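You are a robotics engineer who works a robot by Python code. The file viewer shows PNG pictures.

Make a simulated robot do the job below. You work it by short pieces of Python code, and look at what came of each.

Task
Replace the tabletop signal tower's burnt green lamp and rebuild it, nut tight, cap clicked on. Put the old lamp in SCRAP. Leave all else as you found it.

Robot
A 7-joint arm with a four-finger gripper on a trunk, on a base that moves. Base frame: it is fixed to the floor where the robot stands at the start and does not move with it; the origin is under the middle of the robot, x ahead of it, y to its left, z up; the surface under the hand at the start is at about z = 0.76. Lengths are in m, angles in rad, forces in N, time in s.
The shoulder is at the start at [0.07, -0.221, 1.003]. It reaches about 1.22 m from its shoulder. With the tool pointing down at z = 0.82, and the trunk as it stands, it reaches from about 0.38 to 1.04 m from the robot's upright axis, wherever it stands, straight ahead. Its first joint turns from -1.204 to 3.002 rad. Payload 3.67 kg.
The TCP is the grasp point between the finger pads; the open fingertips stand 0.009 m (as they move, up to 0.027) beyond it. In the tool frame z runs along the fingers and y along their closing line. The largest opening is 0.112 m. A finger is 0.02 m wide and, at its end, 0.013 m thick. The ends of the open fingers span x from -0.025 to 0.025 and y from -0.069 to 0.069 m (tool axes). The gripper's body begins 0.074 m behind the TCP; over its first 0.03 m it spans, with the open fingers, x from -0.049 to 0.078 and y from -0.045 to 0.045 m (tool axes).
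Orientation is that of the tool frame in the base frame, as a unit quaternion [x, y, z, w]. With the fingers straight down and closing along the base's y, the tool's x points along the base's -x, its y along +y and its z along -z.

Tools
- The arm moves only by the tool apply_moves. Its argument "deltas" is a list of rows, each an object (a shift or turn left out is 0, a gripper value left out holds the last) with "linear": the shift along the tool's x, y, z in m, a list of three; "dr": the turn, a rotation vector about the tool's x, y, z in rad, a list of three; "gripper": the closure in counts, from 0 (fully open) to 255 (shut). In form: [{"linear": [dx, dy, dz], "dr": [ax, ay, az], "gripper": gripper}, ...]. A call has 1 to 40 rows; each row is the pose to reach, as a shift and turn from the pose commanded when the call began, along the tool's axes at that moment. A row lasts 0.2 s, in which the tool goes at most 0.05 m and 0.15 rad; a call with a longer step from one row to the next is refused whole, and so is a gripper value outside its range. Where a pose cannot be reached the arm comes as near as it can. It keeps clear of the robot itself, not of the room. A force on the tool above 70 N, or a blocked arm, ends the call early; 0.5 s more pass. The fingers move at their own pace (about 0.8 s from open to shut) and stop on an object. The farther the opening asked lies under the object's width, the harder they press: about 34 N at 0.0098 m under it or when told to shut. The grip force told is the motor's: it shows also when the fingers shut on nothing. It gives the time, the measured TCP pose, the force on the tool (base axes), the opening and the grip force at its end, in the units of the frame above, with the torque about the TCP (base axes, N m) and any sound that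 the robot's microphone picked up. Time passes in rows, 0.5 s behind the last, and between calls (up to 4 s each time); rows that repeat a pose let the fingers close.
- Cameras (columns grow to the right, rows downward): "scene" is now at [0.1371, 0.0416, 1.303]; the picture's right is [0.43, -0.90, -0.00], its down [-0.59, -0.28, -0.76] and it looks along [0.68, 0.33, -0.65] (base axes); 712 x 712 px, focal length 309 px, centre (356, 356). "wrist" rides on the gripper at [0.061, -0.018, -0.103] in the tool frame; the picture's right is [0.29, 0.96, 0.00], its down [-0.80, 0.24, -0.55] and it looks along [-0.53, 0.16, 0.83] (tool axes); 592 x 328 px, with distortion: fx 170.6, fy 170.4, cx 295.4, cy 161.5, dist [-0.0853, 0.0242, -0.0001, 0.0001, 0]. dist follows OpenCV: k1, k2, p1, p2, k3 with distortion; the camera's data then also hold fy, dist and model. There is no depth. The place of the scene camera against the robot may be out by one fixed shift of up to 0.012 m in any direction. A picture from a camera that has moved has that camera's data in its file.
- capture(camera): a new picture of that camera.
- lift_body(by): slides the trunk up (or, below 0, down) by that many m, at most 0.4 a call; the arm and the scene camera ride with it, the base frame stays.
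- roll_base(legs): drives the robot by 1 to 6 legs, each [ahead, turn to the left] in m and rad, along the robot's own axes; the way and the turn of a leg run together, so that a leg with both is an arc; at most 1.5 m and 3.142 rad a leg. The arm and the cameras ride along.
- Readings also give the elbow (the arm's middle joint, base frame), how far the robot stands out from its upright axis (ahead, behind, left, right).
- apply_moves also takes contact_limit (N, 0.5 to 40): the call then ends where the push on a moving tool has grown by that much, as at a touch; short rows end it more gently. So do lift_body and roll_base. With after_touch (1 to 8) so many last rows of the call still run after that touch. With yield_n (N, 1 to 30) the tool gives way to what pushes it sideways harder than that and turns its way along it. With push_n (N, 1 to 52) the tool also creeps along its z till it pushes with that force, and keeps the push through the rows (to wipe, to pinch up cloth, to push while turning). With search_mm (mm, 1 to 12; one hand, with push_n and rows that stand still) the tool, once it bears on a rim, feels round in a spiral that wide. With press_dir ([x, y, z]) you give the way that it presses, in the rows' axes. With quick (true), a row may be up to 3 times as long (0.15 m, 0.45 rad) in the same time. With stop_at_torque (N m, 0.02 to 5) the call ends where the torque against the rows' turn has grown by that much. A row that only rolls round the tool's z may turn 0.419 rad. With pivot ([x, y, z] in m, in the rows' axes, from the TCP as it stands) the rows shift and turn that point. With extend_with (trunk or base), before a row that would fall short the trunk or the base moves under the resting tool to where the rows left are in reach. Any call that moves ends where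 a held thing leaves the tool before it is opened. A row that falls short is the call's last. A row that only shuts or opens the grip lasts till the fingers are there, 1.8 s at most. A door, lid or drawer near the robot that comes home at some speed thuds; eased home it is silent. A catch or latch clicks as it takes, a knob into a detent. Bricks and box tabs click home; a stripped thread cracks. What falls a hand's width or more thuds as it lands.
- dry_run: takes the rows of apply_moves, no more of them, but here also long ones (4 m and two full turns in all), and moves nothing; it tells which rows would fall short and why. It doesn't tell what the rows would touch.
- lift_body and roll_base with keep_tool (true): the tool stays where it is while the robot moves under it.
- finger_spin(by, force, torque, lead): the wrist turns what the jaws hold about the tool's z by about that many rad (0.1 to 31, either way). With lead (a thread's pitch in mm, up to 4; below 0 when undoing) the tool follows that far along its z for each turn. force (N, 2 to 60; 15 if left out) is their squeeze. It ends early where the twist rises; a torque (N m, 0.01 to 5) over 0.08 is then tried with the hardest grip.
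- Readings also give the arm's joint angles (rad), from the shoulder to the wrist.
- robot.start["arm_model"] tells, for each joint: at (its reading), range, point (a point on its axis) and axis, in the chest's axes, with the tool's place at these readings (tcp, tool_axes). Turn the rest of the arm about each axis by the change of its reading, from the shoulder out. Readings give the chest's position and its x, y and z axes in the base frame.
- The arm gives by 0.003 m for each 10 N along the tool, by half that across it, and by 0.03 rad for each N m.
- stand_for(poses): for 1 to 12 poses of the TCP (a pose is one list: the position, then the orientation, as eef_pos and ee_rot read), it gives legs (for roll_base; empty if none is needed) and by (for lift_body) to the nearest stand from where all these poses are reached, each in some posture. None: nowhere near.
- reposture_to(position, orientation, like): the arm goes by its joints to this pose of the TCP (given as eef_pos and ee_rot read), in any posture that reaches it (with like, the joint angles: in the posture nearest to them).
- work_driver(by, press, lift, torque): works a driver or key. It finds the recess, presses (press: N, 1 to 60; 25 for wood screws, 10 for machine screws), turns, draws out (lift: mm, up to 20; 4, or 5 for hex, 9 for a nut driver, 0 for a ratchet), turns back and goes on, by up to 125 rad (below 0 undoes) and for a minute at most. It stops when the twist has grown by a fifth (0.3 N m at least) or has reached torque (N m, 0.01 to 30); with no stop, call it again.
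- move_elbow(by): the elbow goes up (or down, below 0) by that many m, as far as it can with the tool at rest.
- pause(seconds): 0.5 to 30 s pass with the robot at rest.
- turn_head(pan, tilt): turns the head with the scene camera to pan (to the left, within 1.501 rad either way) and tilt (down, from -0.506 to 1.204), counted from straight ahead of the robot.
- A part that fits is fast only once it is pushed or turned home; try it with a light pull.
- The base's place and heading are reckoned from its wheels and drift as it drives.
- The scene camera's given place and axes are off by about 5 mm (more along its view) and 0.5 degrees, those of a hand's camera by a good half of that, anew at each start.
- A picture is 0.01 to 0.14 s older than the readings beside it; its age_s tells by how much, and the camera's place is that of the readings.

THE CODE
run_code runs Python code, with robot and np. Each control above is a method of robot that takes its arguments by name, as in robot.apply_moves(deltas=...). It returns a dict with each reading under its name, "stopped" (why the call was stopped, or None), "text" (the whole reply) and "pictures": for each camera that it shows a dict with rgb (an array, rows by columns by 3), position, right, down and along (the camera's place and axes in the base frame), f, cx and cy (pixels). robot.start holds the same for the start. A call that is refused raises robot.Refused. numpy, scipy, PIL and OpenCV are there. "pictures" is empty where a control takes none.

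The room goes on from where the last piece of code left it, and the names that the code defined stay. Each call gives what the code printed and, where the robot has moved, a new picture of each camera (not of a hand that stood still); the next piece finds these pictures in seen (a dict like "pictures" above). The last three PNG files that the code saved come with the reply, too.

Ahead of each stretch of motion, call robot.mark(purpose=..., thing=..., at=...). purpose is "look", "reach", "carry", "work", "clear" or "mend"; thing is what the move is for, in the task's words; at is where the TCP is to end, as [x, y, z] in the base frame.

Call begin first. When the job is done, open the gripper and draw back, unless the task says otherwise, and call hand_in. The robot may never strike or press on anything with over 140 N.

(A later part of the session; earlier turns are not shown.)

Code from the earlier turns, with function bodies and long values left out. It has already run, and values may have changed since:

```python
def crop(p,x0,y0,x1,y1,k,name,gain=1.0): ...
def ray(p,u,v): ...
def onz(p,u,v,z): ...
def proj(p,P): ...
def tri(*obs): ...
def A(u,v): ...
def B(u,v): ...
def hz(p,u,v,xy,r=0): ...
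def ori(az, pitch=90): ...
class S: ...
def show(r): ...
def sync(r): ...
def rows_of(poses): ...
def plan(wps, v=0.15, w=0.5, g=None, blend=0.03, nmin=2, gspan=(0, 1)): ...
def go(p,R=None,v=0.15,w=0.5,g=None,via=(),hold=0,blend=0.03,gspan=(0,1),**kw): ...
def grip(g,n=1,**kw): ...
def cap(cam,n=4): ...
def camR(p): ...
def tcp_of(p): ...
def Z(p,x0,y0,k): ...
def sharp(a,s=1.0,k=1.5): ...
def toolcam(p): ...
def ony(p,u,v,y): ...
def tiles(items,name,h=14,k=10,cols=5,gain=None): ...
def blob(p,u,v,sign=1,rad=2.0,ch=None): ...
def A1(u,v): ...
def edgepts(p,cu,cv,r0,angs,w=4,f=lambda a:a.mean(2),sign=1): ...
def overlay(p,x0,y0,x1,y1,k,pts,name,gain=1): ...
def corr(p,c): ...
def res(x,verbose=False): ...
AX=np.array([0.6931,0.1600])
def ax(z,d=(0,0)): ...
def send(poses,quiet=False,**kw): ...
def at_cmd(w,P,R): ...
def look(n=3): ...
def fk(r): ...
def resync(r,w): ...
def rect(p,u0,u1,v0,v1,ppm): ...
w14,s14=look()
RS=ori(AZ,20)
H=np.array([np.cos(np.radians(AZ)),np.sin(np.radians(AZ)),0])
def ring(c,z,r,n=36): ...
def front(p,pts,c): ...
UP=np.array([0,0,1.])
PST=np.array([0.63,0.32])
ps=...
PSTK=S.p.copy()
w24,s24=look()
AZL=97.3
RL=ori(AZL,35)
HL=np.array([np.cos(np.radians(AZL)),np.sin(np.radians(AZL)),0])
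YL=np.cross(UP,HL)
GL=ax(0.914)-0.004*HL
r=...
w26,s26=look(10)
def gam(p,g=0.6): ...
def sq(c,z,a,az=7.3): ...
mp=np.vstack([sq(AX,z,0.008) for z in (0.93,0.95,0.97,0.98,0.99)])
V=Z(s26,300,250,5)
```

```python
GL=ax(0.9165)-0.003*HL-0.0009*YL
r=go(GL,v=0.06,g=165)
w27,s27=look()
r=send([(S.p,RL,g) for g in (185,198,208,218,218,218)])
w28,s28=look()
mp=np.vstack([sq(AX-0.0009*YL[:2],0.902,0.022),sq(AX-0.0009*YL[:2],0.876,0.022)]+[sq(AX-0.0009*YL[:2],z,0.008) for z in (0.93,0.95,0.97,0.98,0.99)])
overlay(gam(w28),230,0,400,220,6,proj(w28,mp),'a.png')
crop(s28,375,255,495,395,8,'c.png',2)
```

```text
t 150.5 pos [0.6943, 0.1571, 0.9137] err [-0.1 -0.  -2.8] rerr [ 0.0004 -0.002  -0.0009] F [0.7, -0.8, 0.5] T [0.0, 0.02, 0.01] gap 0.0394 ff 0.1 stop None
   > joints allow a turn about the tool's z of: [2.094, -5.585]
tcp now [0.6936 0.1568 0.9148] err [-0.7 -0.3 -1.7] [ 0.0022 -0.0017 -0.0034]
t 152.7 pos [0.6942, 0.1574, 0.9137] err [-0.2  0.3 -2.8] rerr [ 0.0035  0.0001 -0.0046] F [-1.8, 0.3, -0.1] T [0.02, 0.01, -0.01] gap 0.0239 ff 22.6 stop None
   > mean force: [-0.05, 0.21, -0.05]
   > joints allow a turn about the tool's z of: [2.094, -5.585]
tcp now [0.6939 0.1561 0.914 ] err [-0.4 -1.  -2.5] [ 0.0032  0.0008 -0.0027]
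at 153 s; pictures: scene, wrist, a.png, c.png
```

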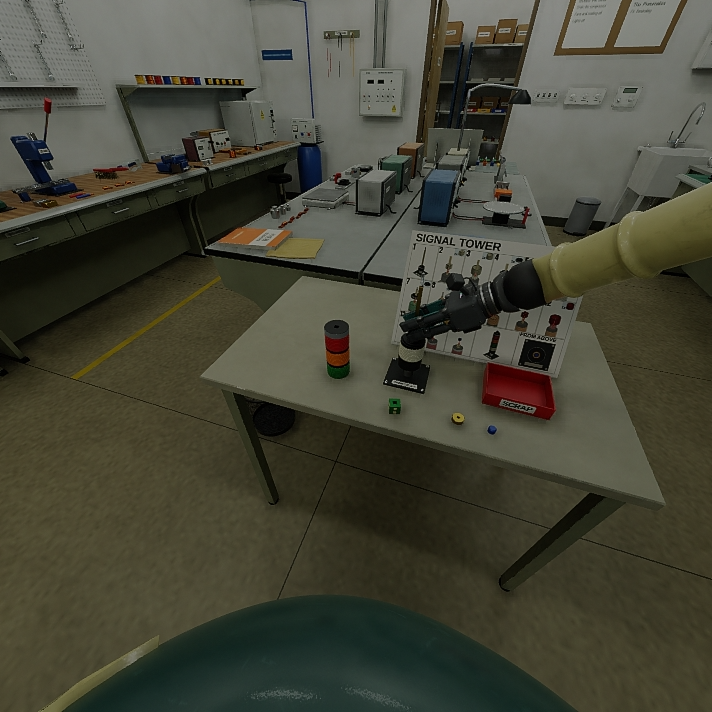

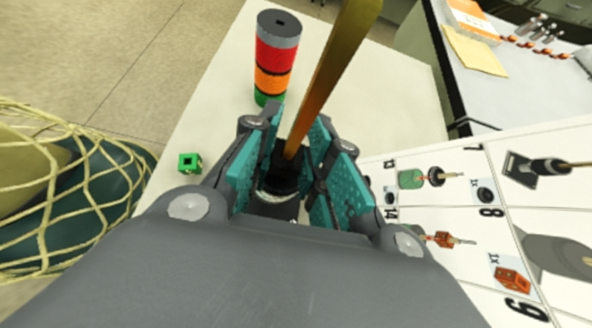

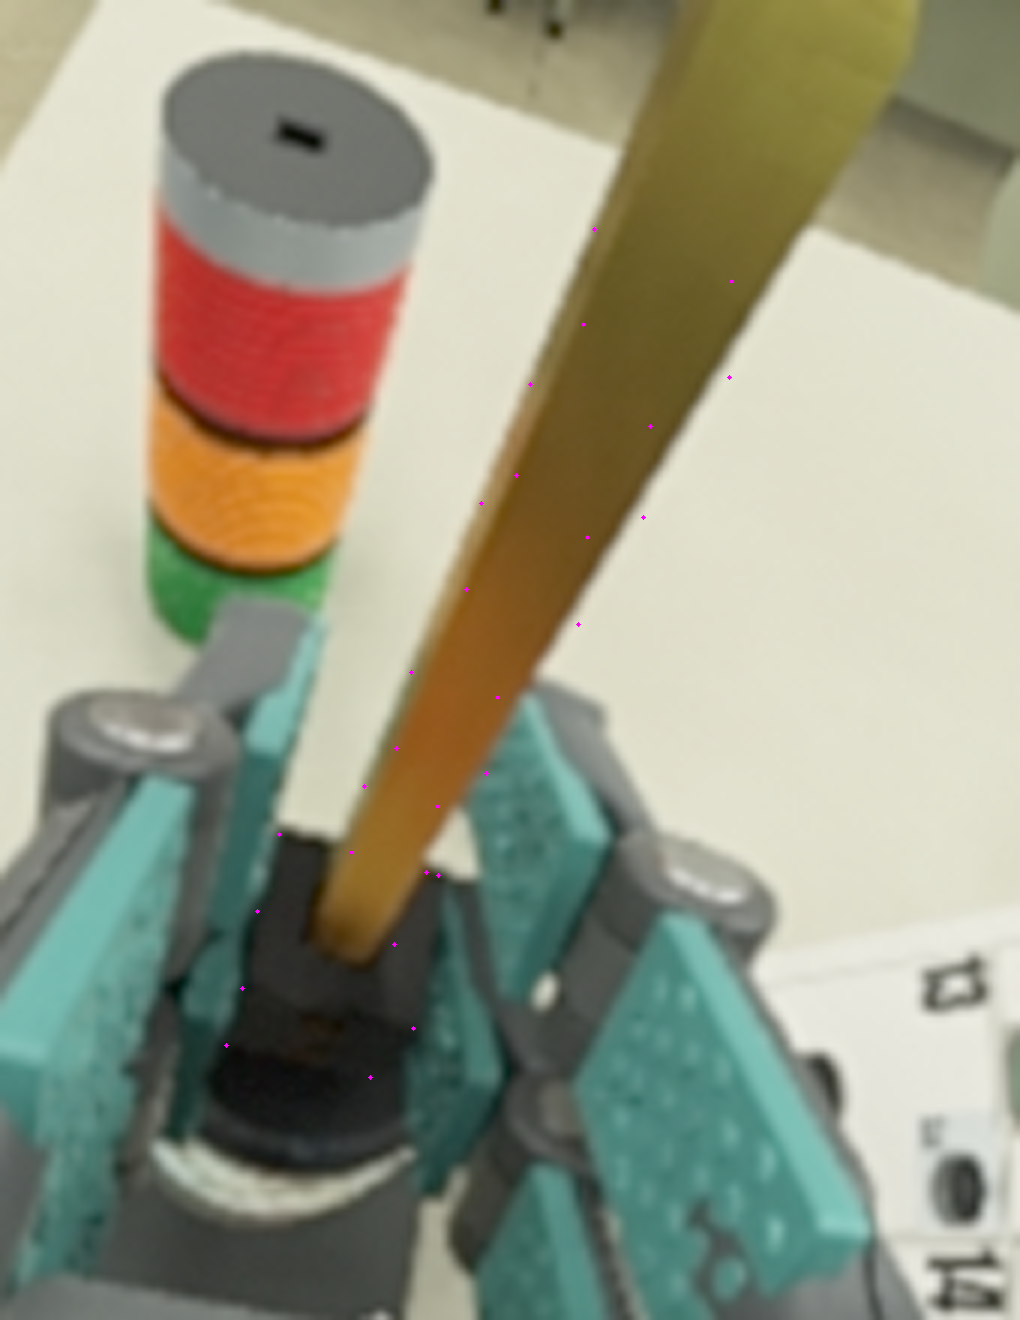

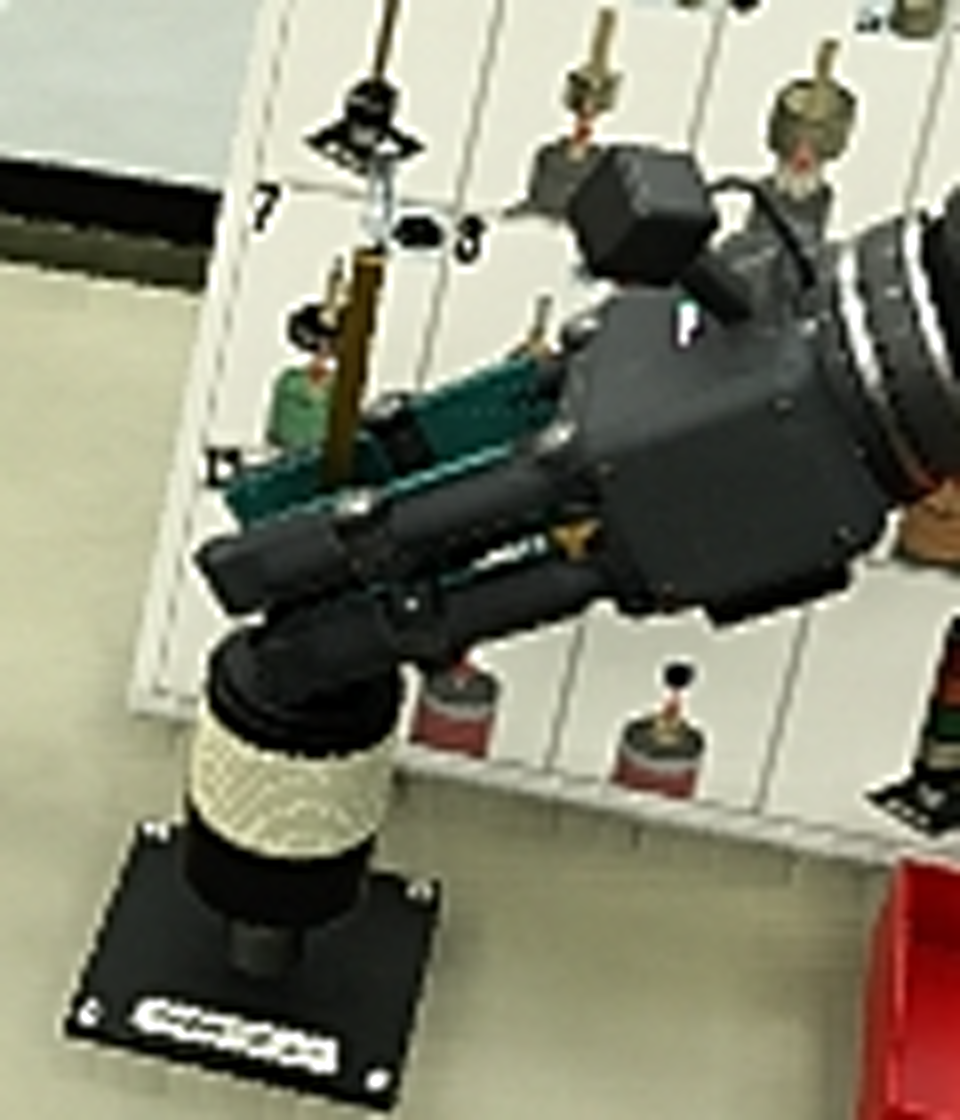

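```python
S.p[2]-=0.0022;GL=S.p.copy();PSTK[2]-=0.0022
PB=np.array([0.735,-0.055])
robot.mark(purpose='carry',thing='burnt green lamp',at=[*PB,0.80])
r=go(GL+0.075*UP,v=0.024,contact_limit=10)
w29,s29=look(6)
crop(gam(w29,.8),250,0,400,200,7,'a.png')
if not r['stopped']:
    r=go(GL+0.175*UP,v=0.05)
    w30,s30=look(6)
    crop(gam(w30,.8),230,90,350,230,8,'b.png')
    crop(s30,375,195,495,335,8,'c.png',2)
print(r['joint angles'],r['elbow'],r['chest position'])
```

```text
t 156.7 pos [0.6942, 0.1578, 0.9909] err [-0.2  0.7  1.6] rerr [ 0.0035  0.0001 -0.0046] F [0.6, -0.1, 0.0] T [-0.02, -0.02, -0.01] gap 0.0239 ff 22.6 stop None
   > joints allow a turn about the tool's z of: [1.92, -5.585]
tcp now [0.6939 0.158  0.9902] err [-0.5  0.8  0.9] [ 0.0024 -0.0011 -0.0017]
t 159.5 pos [0.6943, 0.1563, 1.0914] err [-0.1 -0.8  2.1] rerr [ 0.0042 -0.0005 -0.0033] F [0.3, -0.7, -0.1] T [-0.03, -0.01, 0.02] gap 0.0239 ff 22.5 stop None
   > joints allow a turn about the tool's z of: [1.92, -5.585]
tcp now [0.694  0.1571 1.0902] err [-0.4 -0.   0.9] [ 0.0049  0.0013 -0.0031]
[2.606, 0.127, 0.532, 1.717, 0.764, -0.876, 1.346] [0.3594, -0.2702, 1.432] [0.0004, 0.0007, 1.0017]
at 160 s; pictures: scene, wrist, a.png, b.png, c.png
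```

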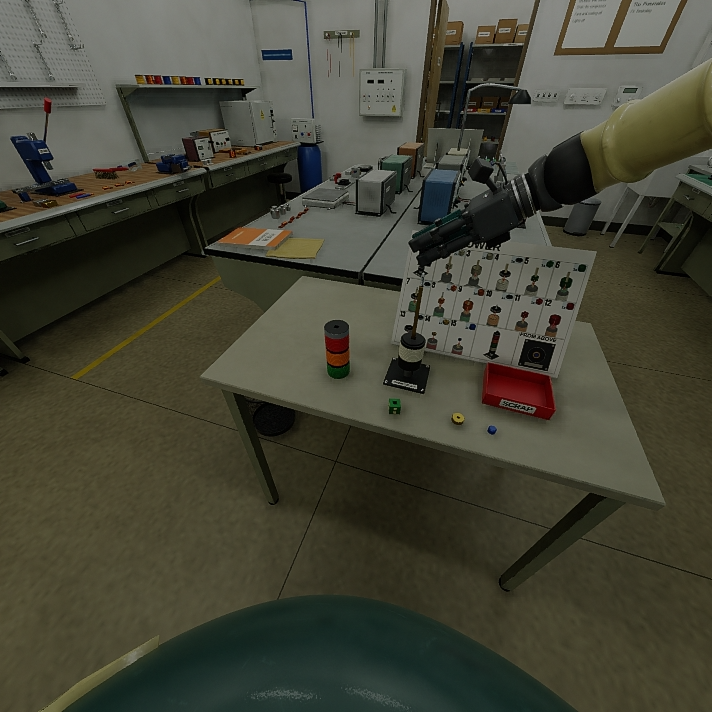

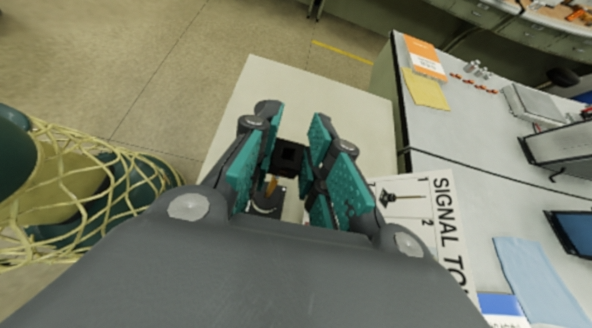

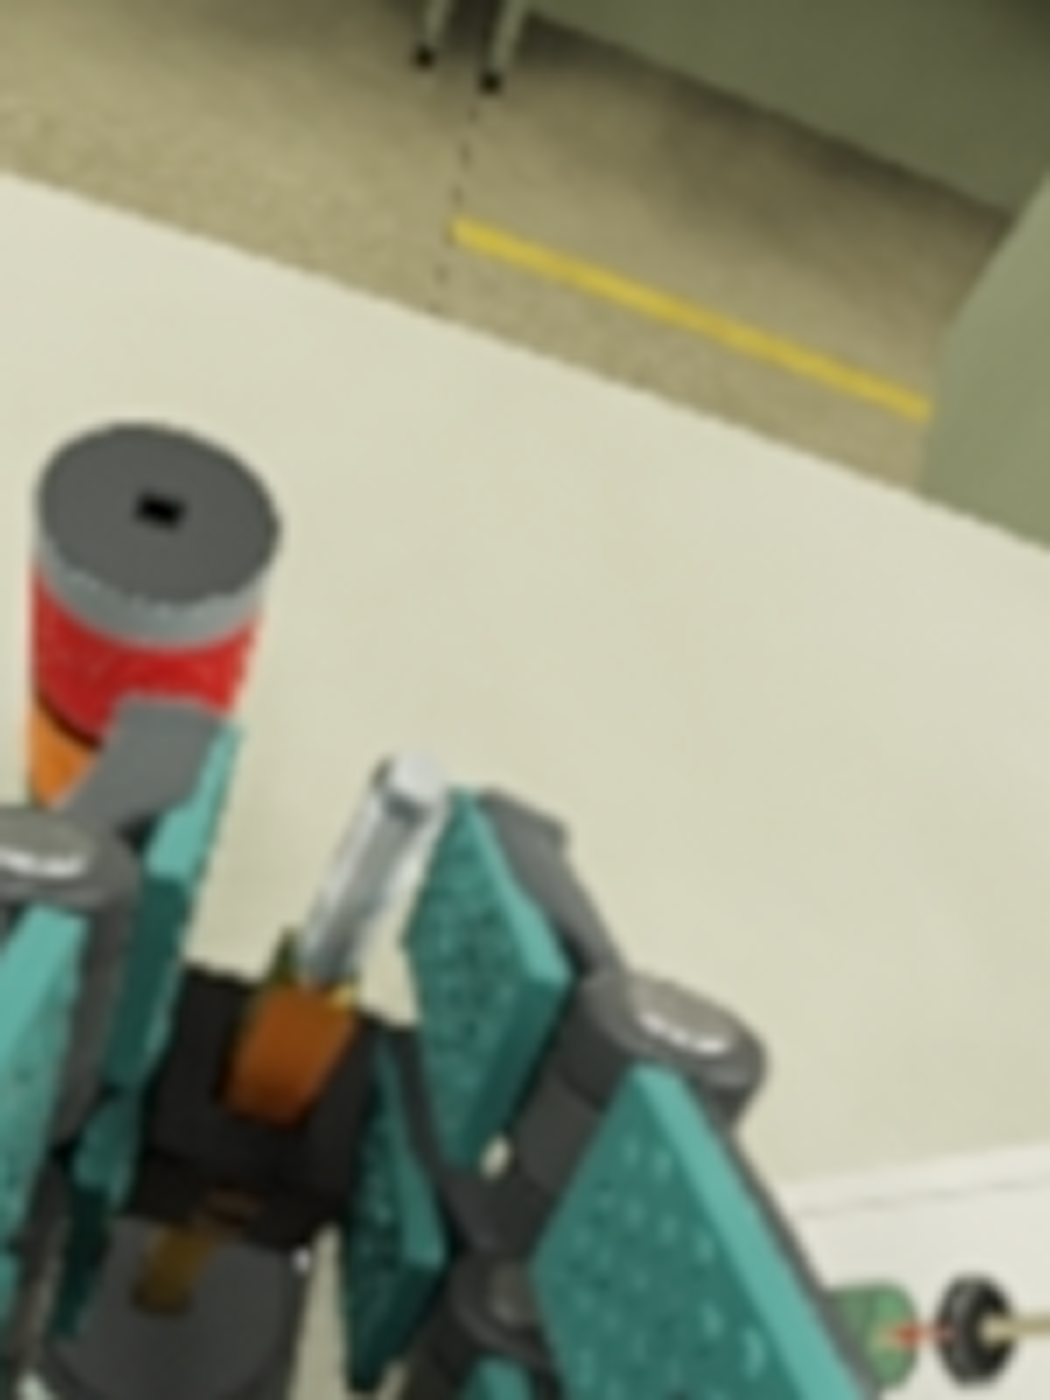

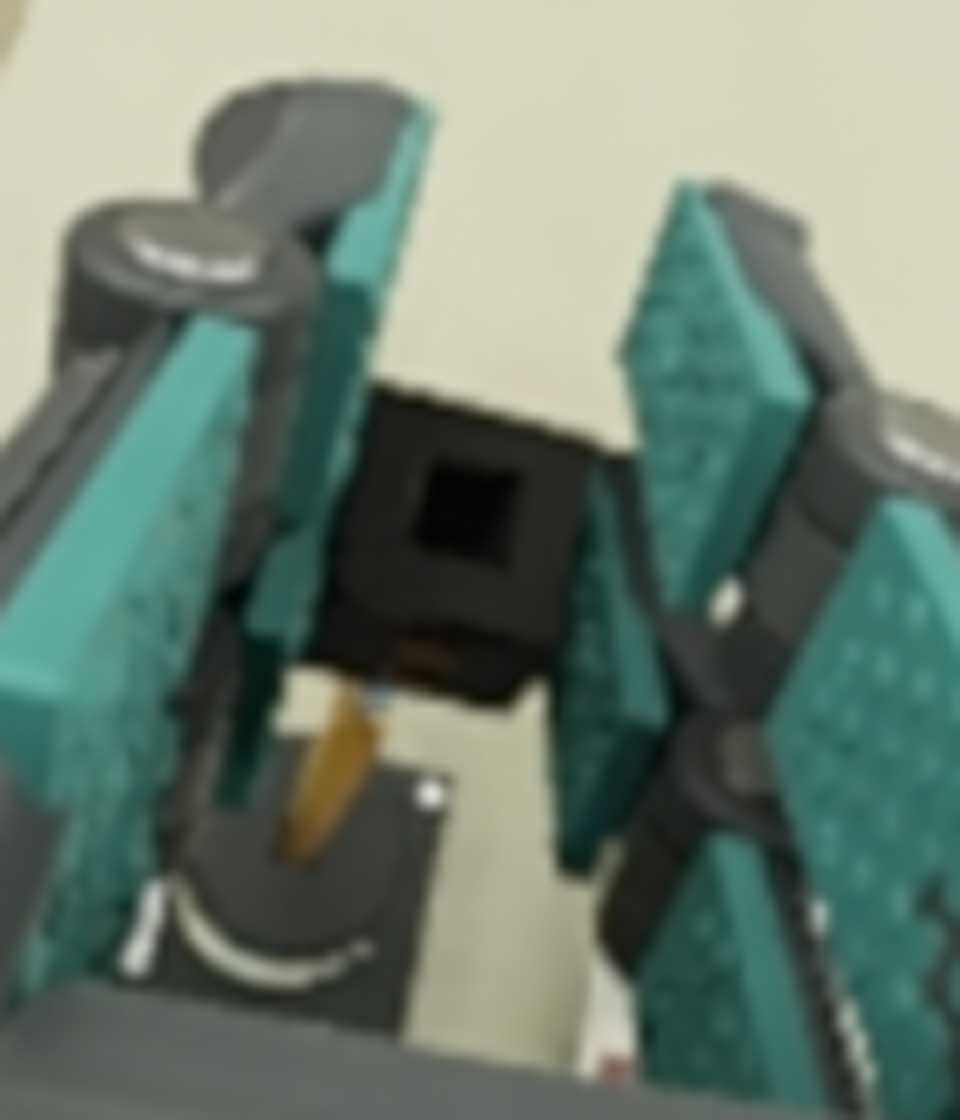

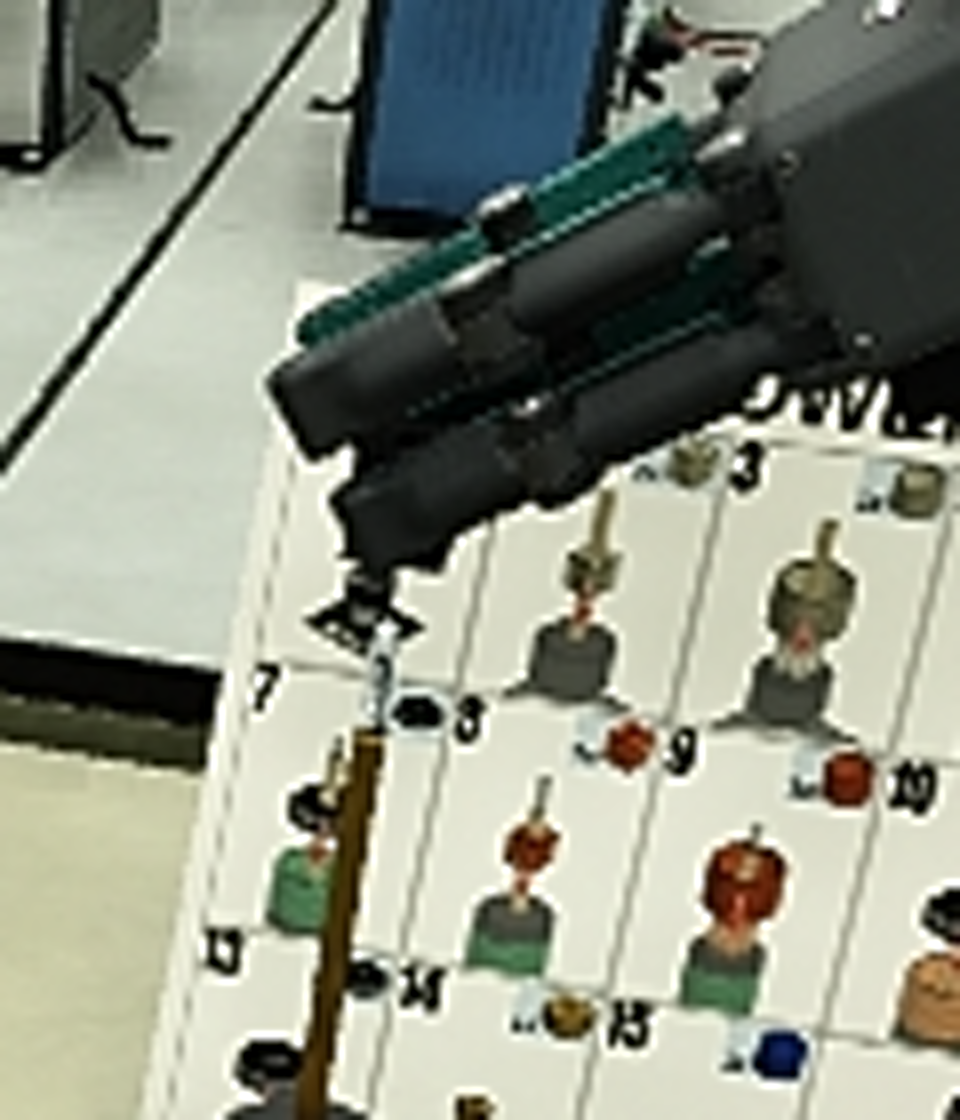

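```python
crop(gam(w29,.7),272,100,322,170,18,'a.png')
w30,s30=look(12)
crop(gam(w30,.45),262,130,312,190,18,'b.png')
V=Z(w29,250,0,7)
for uv in [(412,780),(315,995)]: print(hz(*V(*uv),AX,0),hz(*V(*uv),AX,0.004))
```

```text
tcp now [0.694  0.1571 1.0902] err [-0.4 -0.   0.9] [ 0.0049  0.0013 -0.0031]
[0.6938 0.1599 1.0307] [0.6934 0.1559 1.0353]
[0.6947 0.1598 0.9982] [0.6942 0.1558 1.0053]
at 160 s; pictures: a.png, b.png
```

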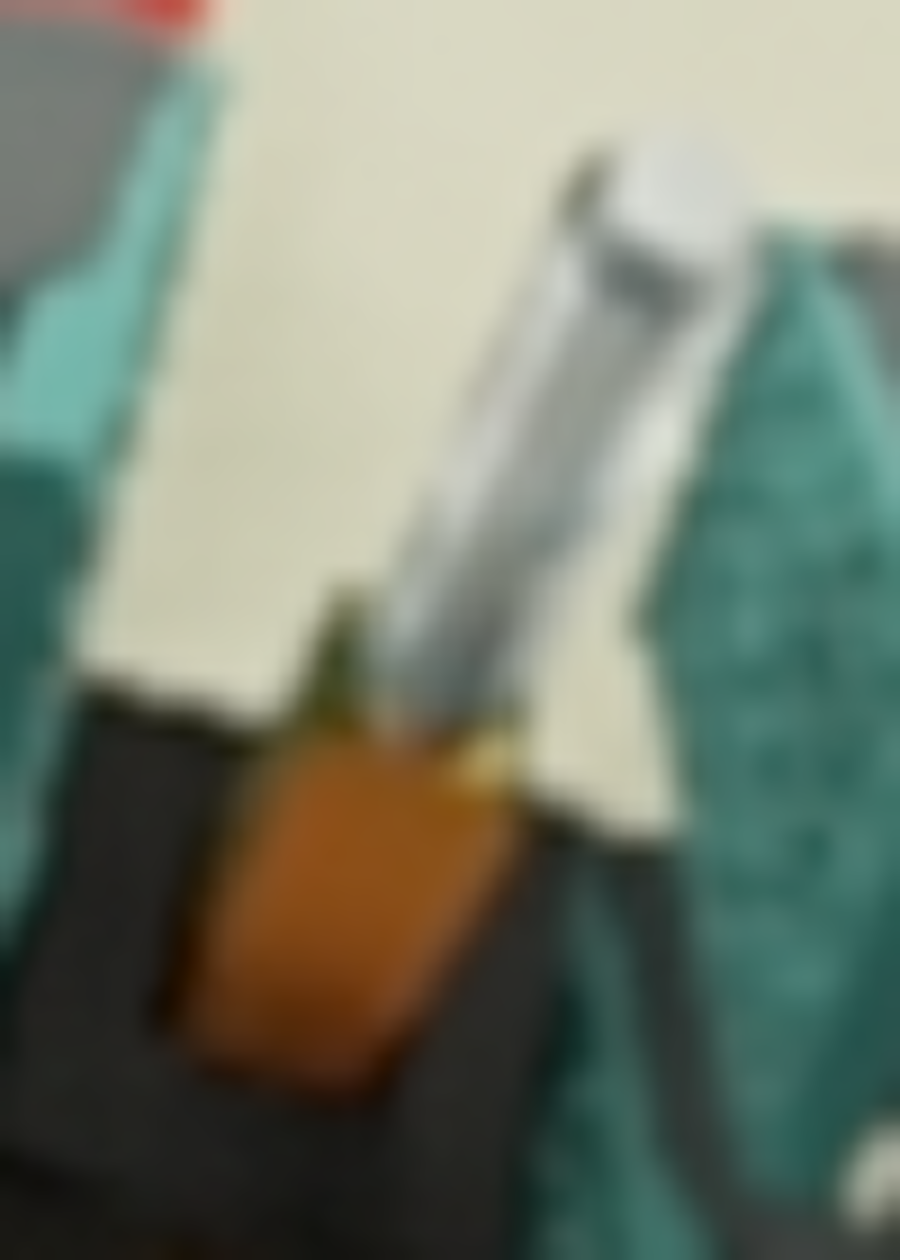

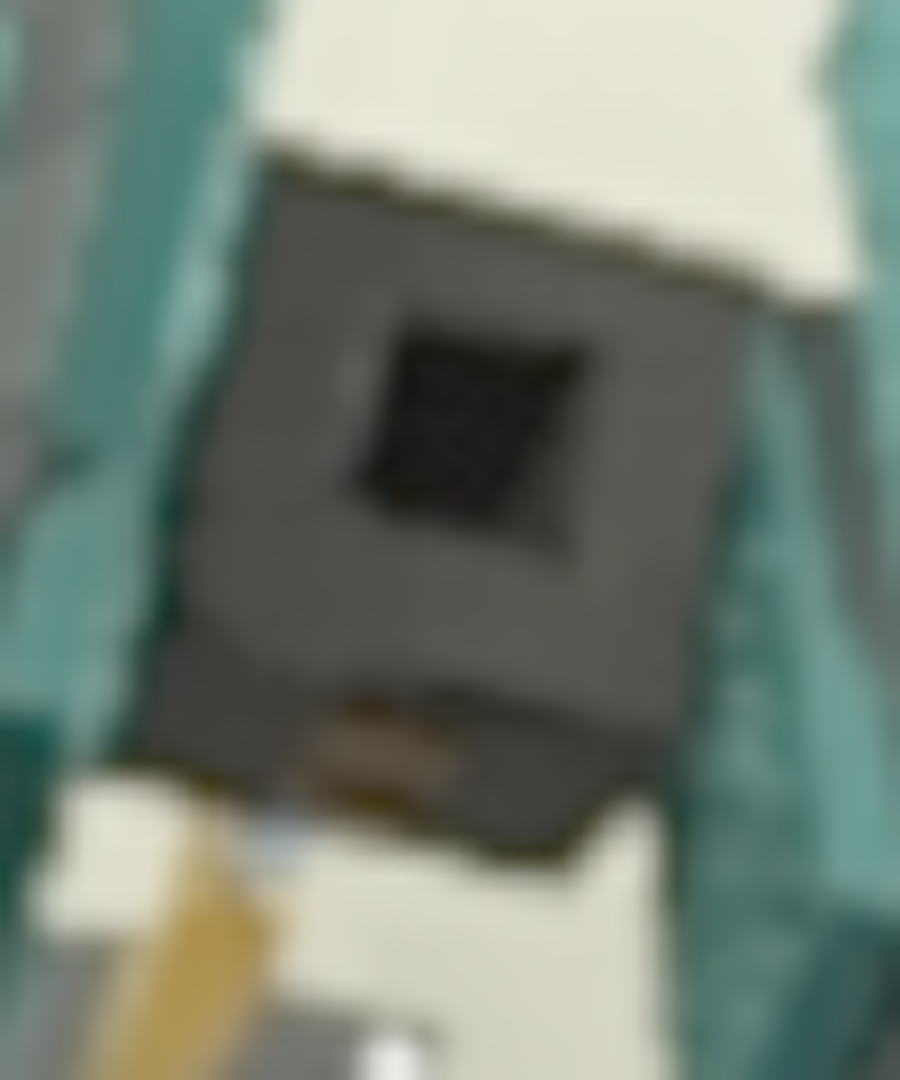

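```python
PB=np.array([0.736,-0.062]);RB=ori(AZL,45)
r=go([*PB,0.815],RB,via=[([0.73,-0.04,1.075],ori(AZL,40)),([*PB,0.87],RB)],v=0.2,blend=0.07)
r=go([*PB,0.795],v=0.012,contact_limit=2.5)
print(r['joint angles'],r['elbow'],r['chest position'])
w31,s31=look()
crop(s31,440,290,620,450,6,'c.png',2)
```

```text
t 162.8 pos [0.7341, -0.0614, 0.8167] err [-1.9  0.6  1.7] rerr [-0.0046 -0.001  -0.0036] F [-0.1, -0.5, -0.1] T [0.01, 0.04, 0.02] gap 0.0239 ff 22.5 stop None
   > joints allow a turn about the tool's z of: [2.269, -5.236]
t 165.2 pos [0.7363, -0.0647, 0.8034] err [ 0.3 -2.7  0. ] rerr [-0.0052 -0.0005 -0.005 ] F [-1.0, 0.0, 0.7] T [0.05, 0.03, -0.01] gap 0.0239 ff 22.6 stop stopped in row 10: the force on the tool changed by as much as was asked; the commanded pose now lies on the row's line, as far along as the tool got
   > joints allow a turn about the tool's z of: [2.443, -5.236]
   > stopped in row 10: the force on the tool changed by as much as was asked; the commanded pose now lies on the row's line, as far along as the tool got
[2.309, 0.309, 0.295, 1.784, 0.531, -0.749, 1.025] [0.463, -0.3712, 1.3092] [0.0003, 0.0007, 1.0017]
tcp now [ 0.7341 -0.0645  0.8032] err [-1.9 -2.5 -0.2] [-0.0037 -0.0005 -0.0058]
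at 165 s; pictures: scene, wrist, c.png
```

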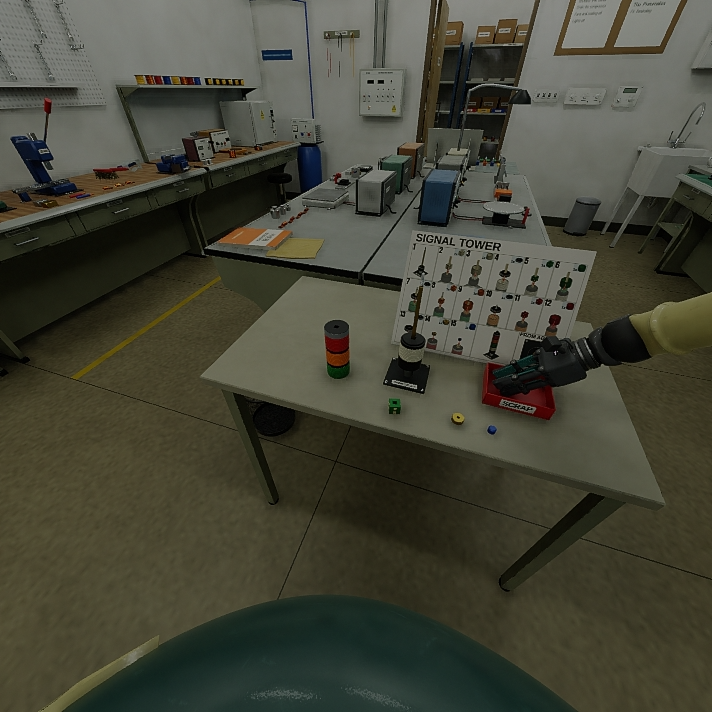

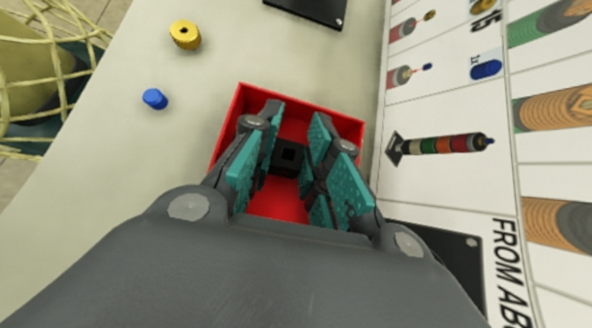

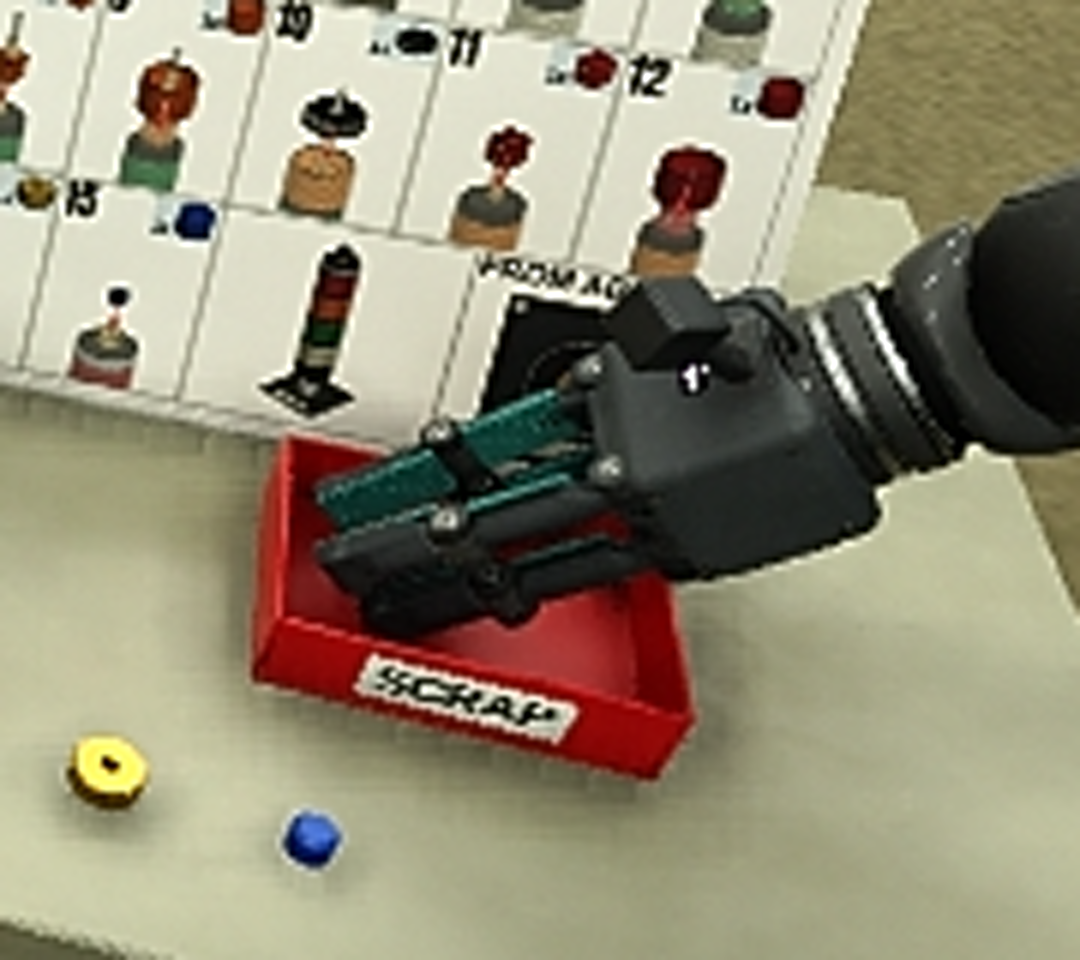

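```python
S.p+=[-0.0005,-0.002,0]
robot.mark(purpose='clear',thing='burnt green lamp',at=[*PB,0.87])
r=send([(S.p,S.R,g) for g in (200,180,160)])
AZN=115.2;RN=ori(AZN,35);HN=np.array([np.cos(np.radians(AZN)),np.sin(np.radians(AZN)),0]);YN=np.cross(UP,HN)
LN=np.array([0.5759,0.1525])
GN=np.r_[LN,0.797]-0.003*HN
robot.mark(purpose='reach',thing='new green lamp',at=GN.tolist())
r=go(GN-0.02*HN+0.035*UP,RN,via=[([PB[0],PB[1]-0.005,0.885],RB),([0.62,0.07,0.865],RN)],v=0.16,g=150,blend=0.04)
print(r['joint angles'],r['elbow'],r['chest position'])
w32,s32=look(6)
mp=np.vstack([sq(LN,0.785,0.024,AZN),sq(LN,0.758,0.024,AZN),sq(LN,0.785,0.0097,AZN)])
overlay(w32,250,90,330,170,14,proj(w32,mp),'a.png')
crop(s32,300,250,620,450,4,'c.png',2)
```

```text
t 166.4 pos [0.736, -0.0644, 0.8035] err [ 0.5 -0.4  0.1] rerr [-0.0034  0.0015 -0.0057] F [0.5, -0.7, 0.5] T [0.01, -0.02, -0.01] gap 0.0421 ff 0.0 stop None
   > mean force: [0.03, 0.11, 0.22]
   > joints allow a turn about the tool's z of: [2.443, -5.236]
t 169.5 pos [0.5858, 0.1331, 0.831] err [ 0.1  1.4 -1. ] rerr [-0.0035 -0.0029 -0.0007] F [-0.8, 0.0, -0.1] T [-0.02, -0.03, 0.03] gap 0.0448 ff 0.2 stop None
   > joints allow a turn about the tool's z of: [2.443, -5.236]
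[2.265, 0.206, 0.586, 1.946, 0.613, -0.707, 0.923] [0.4841, -0.307, 1.3071] [0.0005, 0.0007, 1.0017]
tcp now [0.5866 0.1336 0.8308] err [ 0.9  2.  -1.2] [ 0.0009 -0.0011 -0.001 ]
at 170 s; pictures: scene, wrist, a.png, c.png
```

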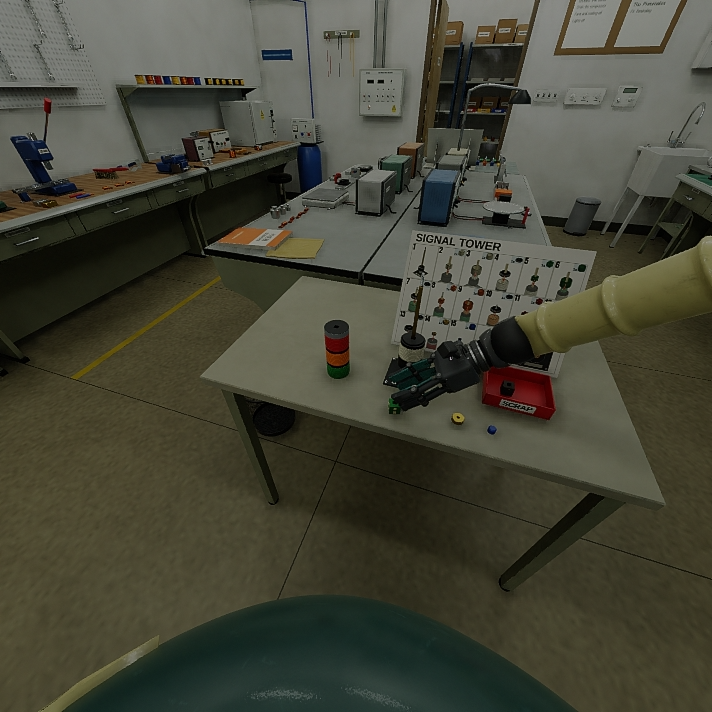

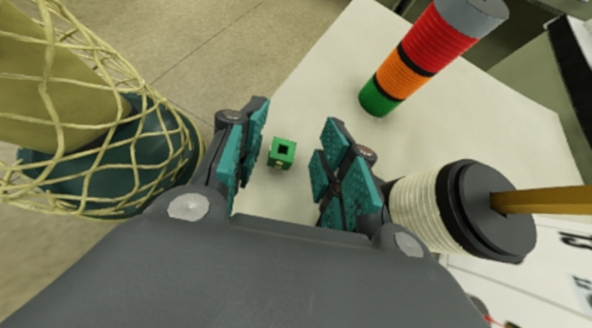

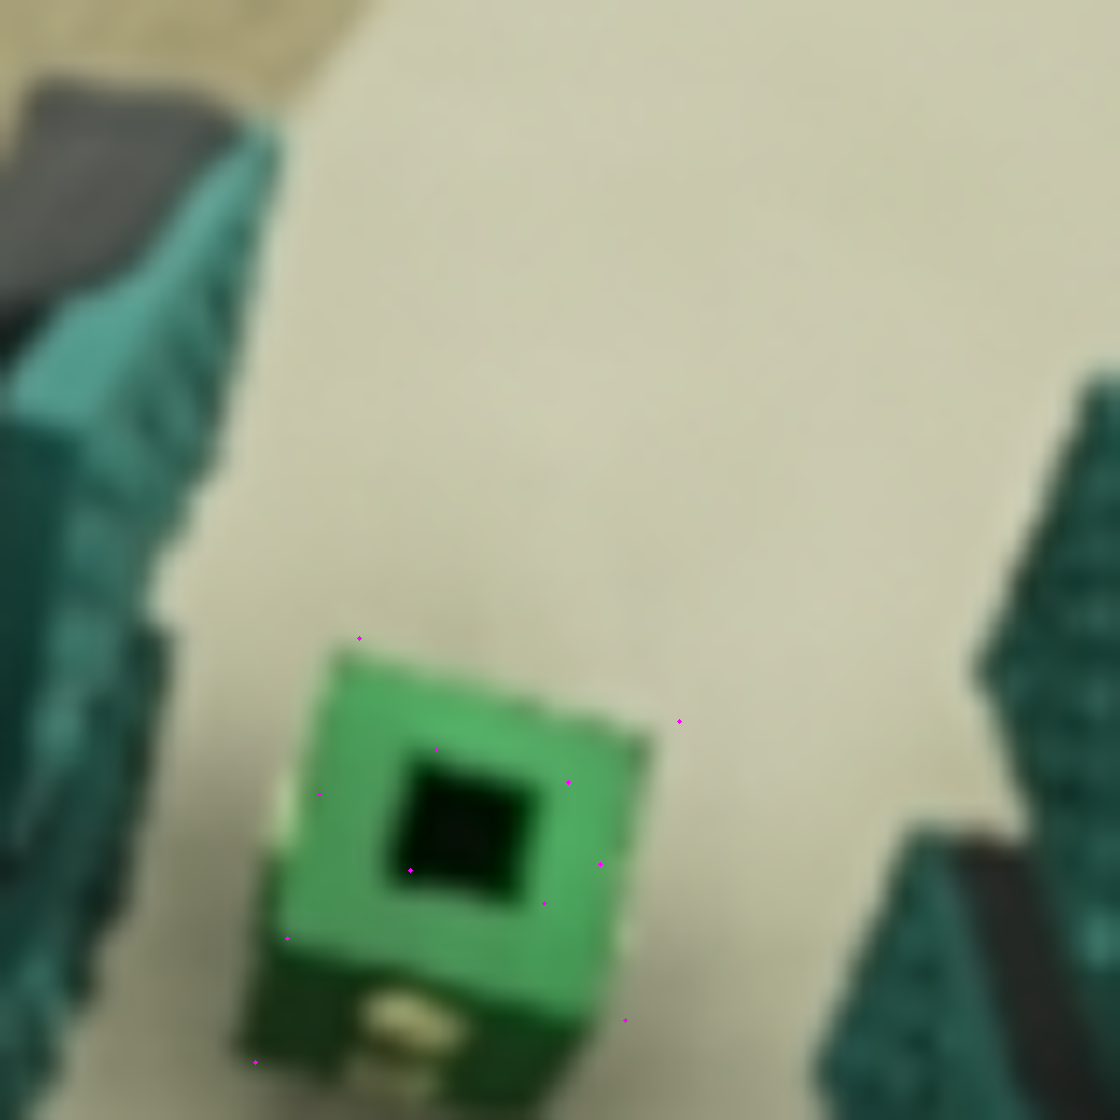

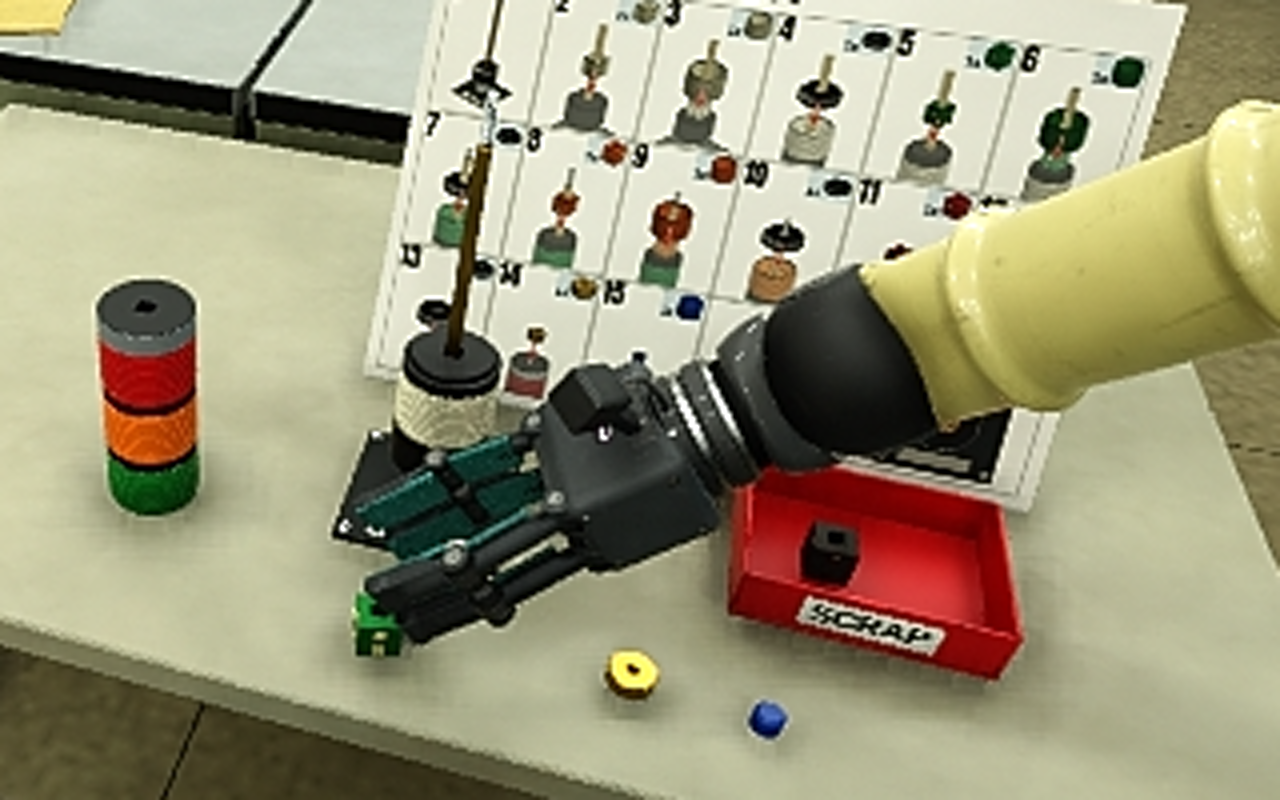

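```python
c=onz(*Z(w32,250,90,14)(464,834),0.785);print(c)
GN=np.r_[c[:2],0.7985]-0.003*HN
r=go(GN,v=0.05,g=165)
r=send([(S.p,RN,g) for g in (185,198,208,218,218,218)])
w33,s33=look(6)
crop(gam(w33,.8),262,130,312,190,18,'b.png')
```

```text
[0.5749 0.1508 0.785 ]
t 171.7 pos [0.5771, 0.1507, 0.7969] err [ 1.   2.6 -1.6] rerr [-0.0013 -0.0011 -0.0034] F [-0.4, -0.8, -0.2] T [0.02, -0.02, -0.02] gap 0.0389 ff 0.0 stop None
   > joints allow a turn about the tool's z of: [2.443, -5.236]
t 173.9 pos [0.5775, 0.1506, 0.797] err [ 1.4  2.5 -1.5] rerr [ 0.0009  0.0007 -0.0023] F [-0.1, 0.8, 0.6] T [0.03, 0.0, 0.0] gap 0.0242 ff 22.0 stop None
   > mean force: [0.05, 0.08, 0.1]
   > joints allow a turn about the tool's z of: [2.443, -5.236]
tcp now [0.5774 0.1501 0.7959] err [ 1.2  2.1 -2.6] [-0.0009 -0.0007 -0.0021]
at 174 s; pictures: scene, wrist, b.png
```

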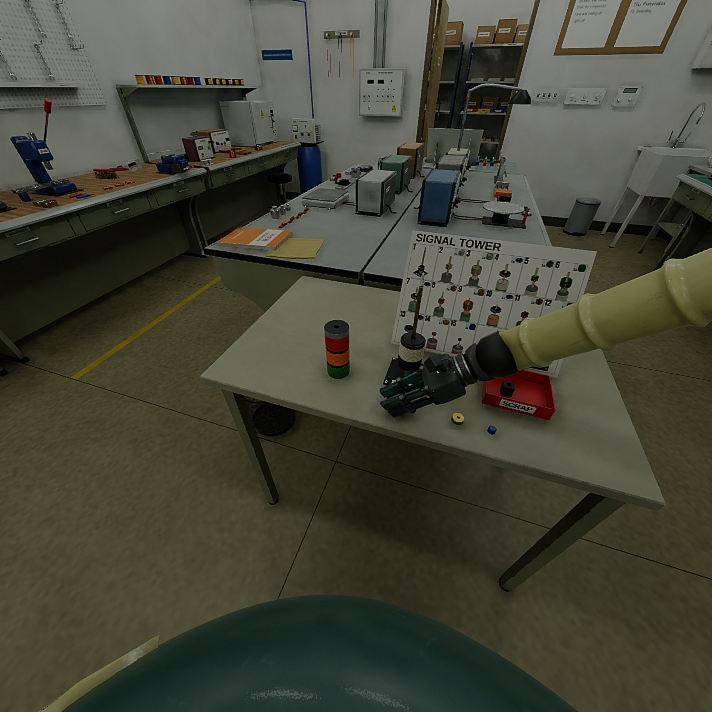

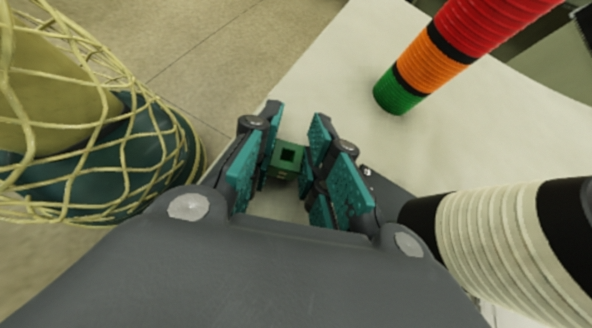

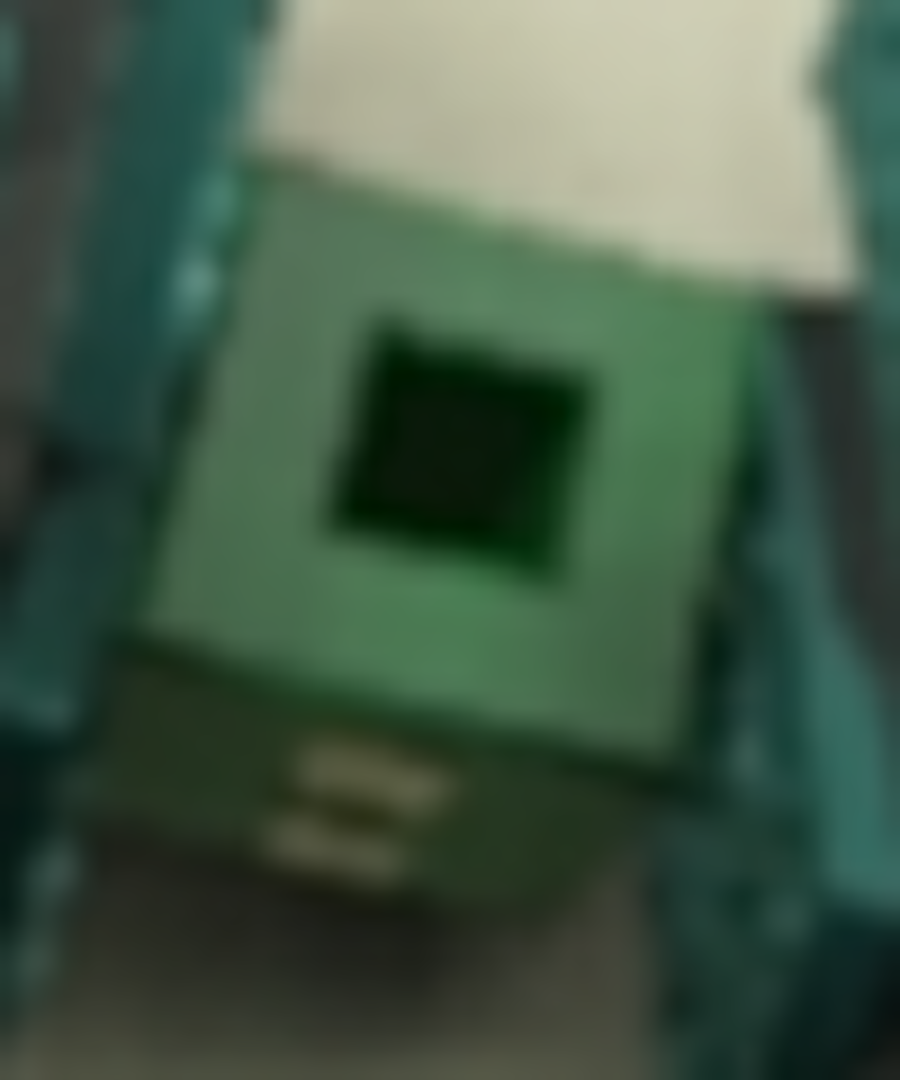

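```python
S.p+=[0.001,0.002,-0.0015]
robot.mark(purpose='carry',thing='new green lamp',at=GL.tolist())
r=go(GL+0.175*UP,RL,via=[(S.p+0.06*UP,RN),([0.625,0.152,1.10],RL)],v=0.17,blend=0.04)
print(r['joint angles'],r['elbow'],r['chest position'])
w34,s34=look(12)
a=np.hstack([gam(w,.7)['rgb'][135:225,245:315] for w in (w30,w34)])
crop(a,0,0,140,90,11,'b.png')
a=np.hstack([w['rgb'][225:300,400:460] for w in (s30,s34)])
crop(a,0,0,120,75,12,'c.png',2)
```

```text
t 177.2 pos [0.6925, 0.1561, 1.0887] err [-1.9 -1.  -0.6] rerr [ 0.0043 -0.0018 -0.0008] F [0.5, 0.1, -0.3] T [0.02, 0.04, -0.01] gap 0.0242 ff 22.6 stop None
   > joints allow a turn about the tool's z of: [1.92, -5.585]
[2.587, 0.157, 0.565, 1.721, 0.717, -0.85, 1.374] [0.3667, -0.285, 1.424] [0.0003, 0.0007, 1.0018]
tcp now [0.6928 0.1552 1.0892] err [-1.6 -1.9 -0.1] [ 0.0061 -0.0026 -0.0029]
at 177 s; pictures: scene, wrist, b.png, c.png
```

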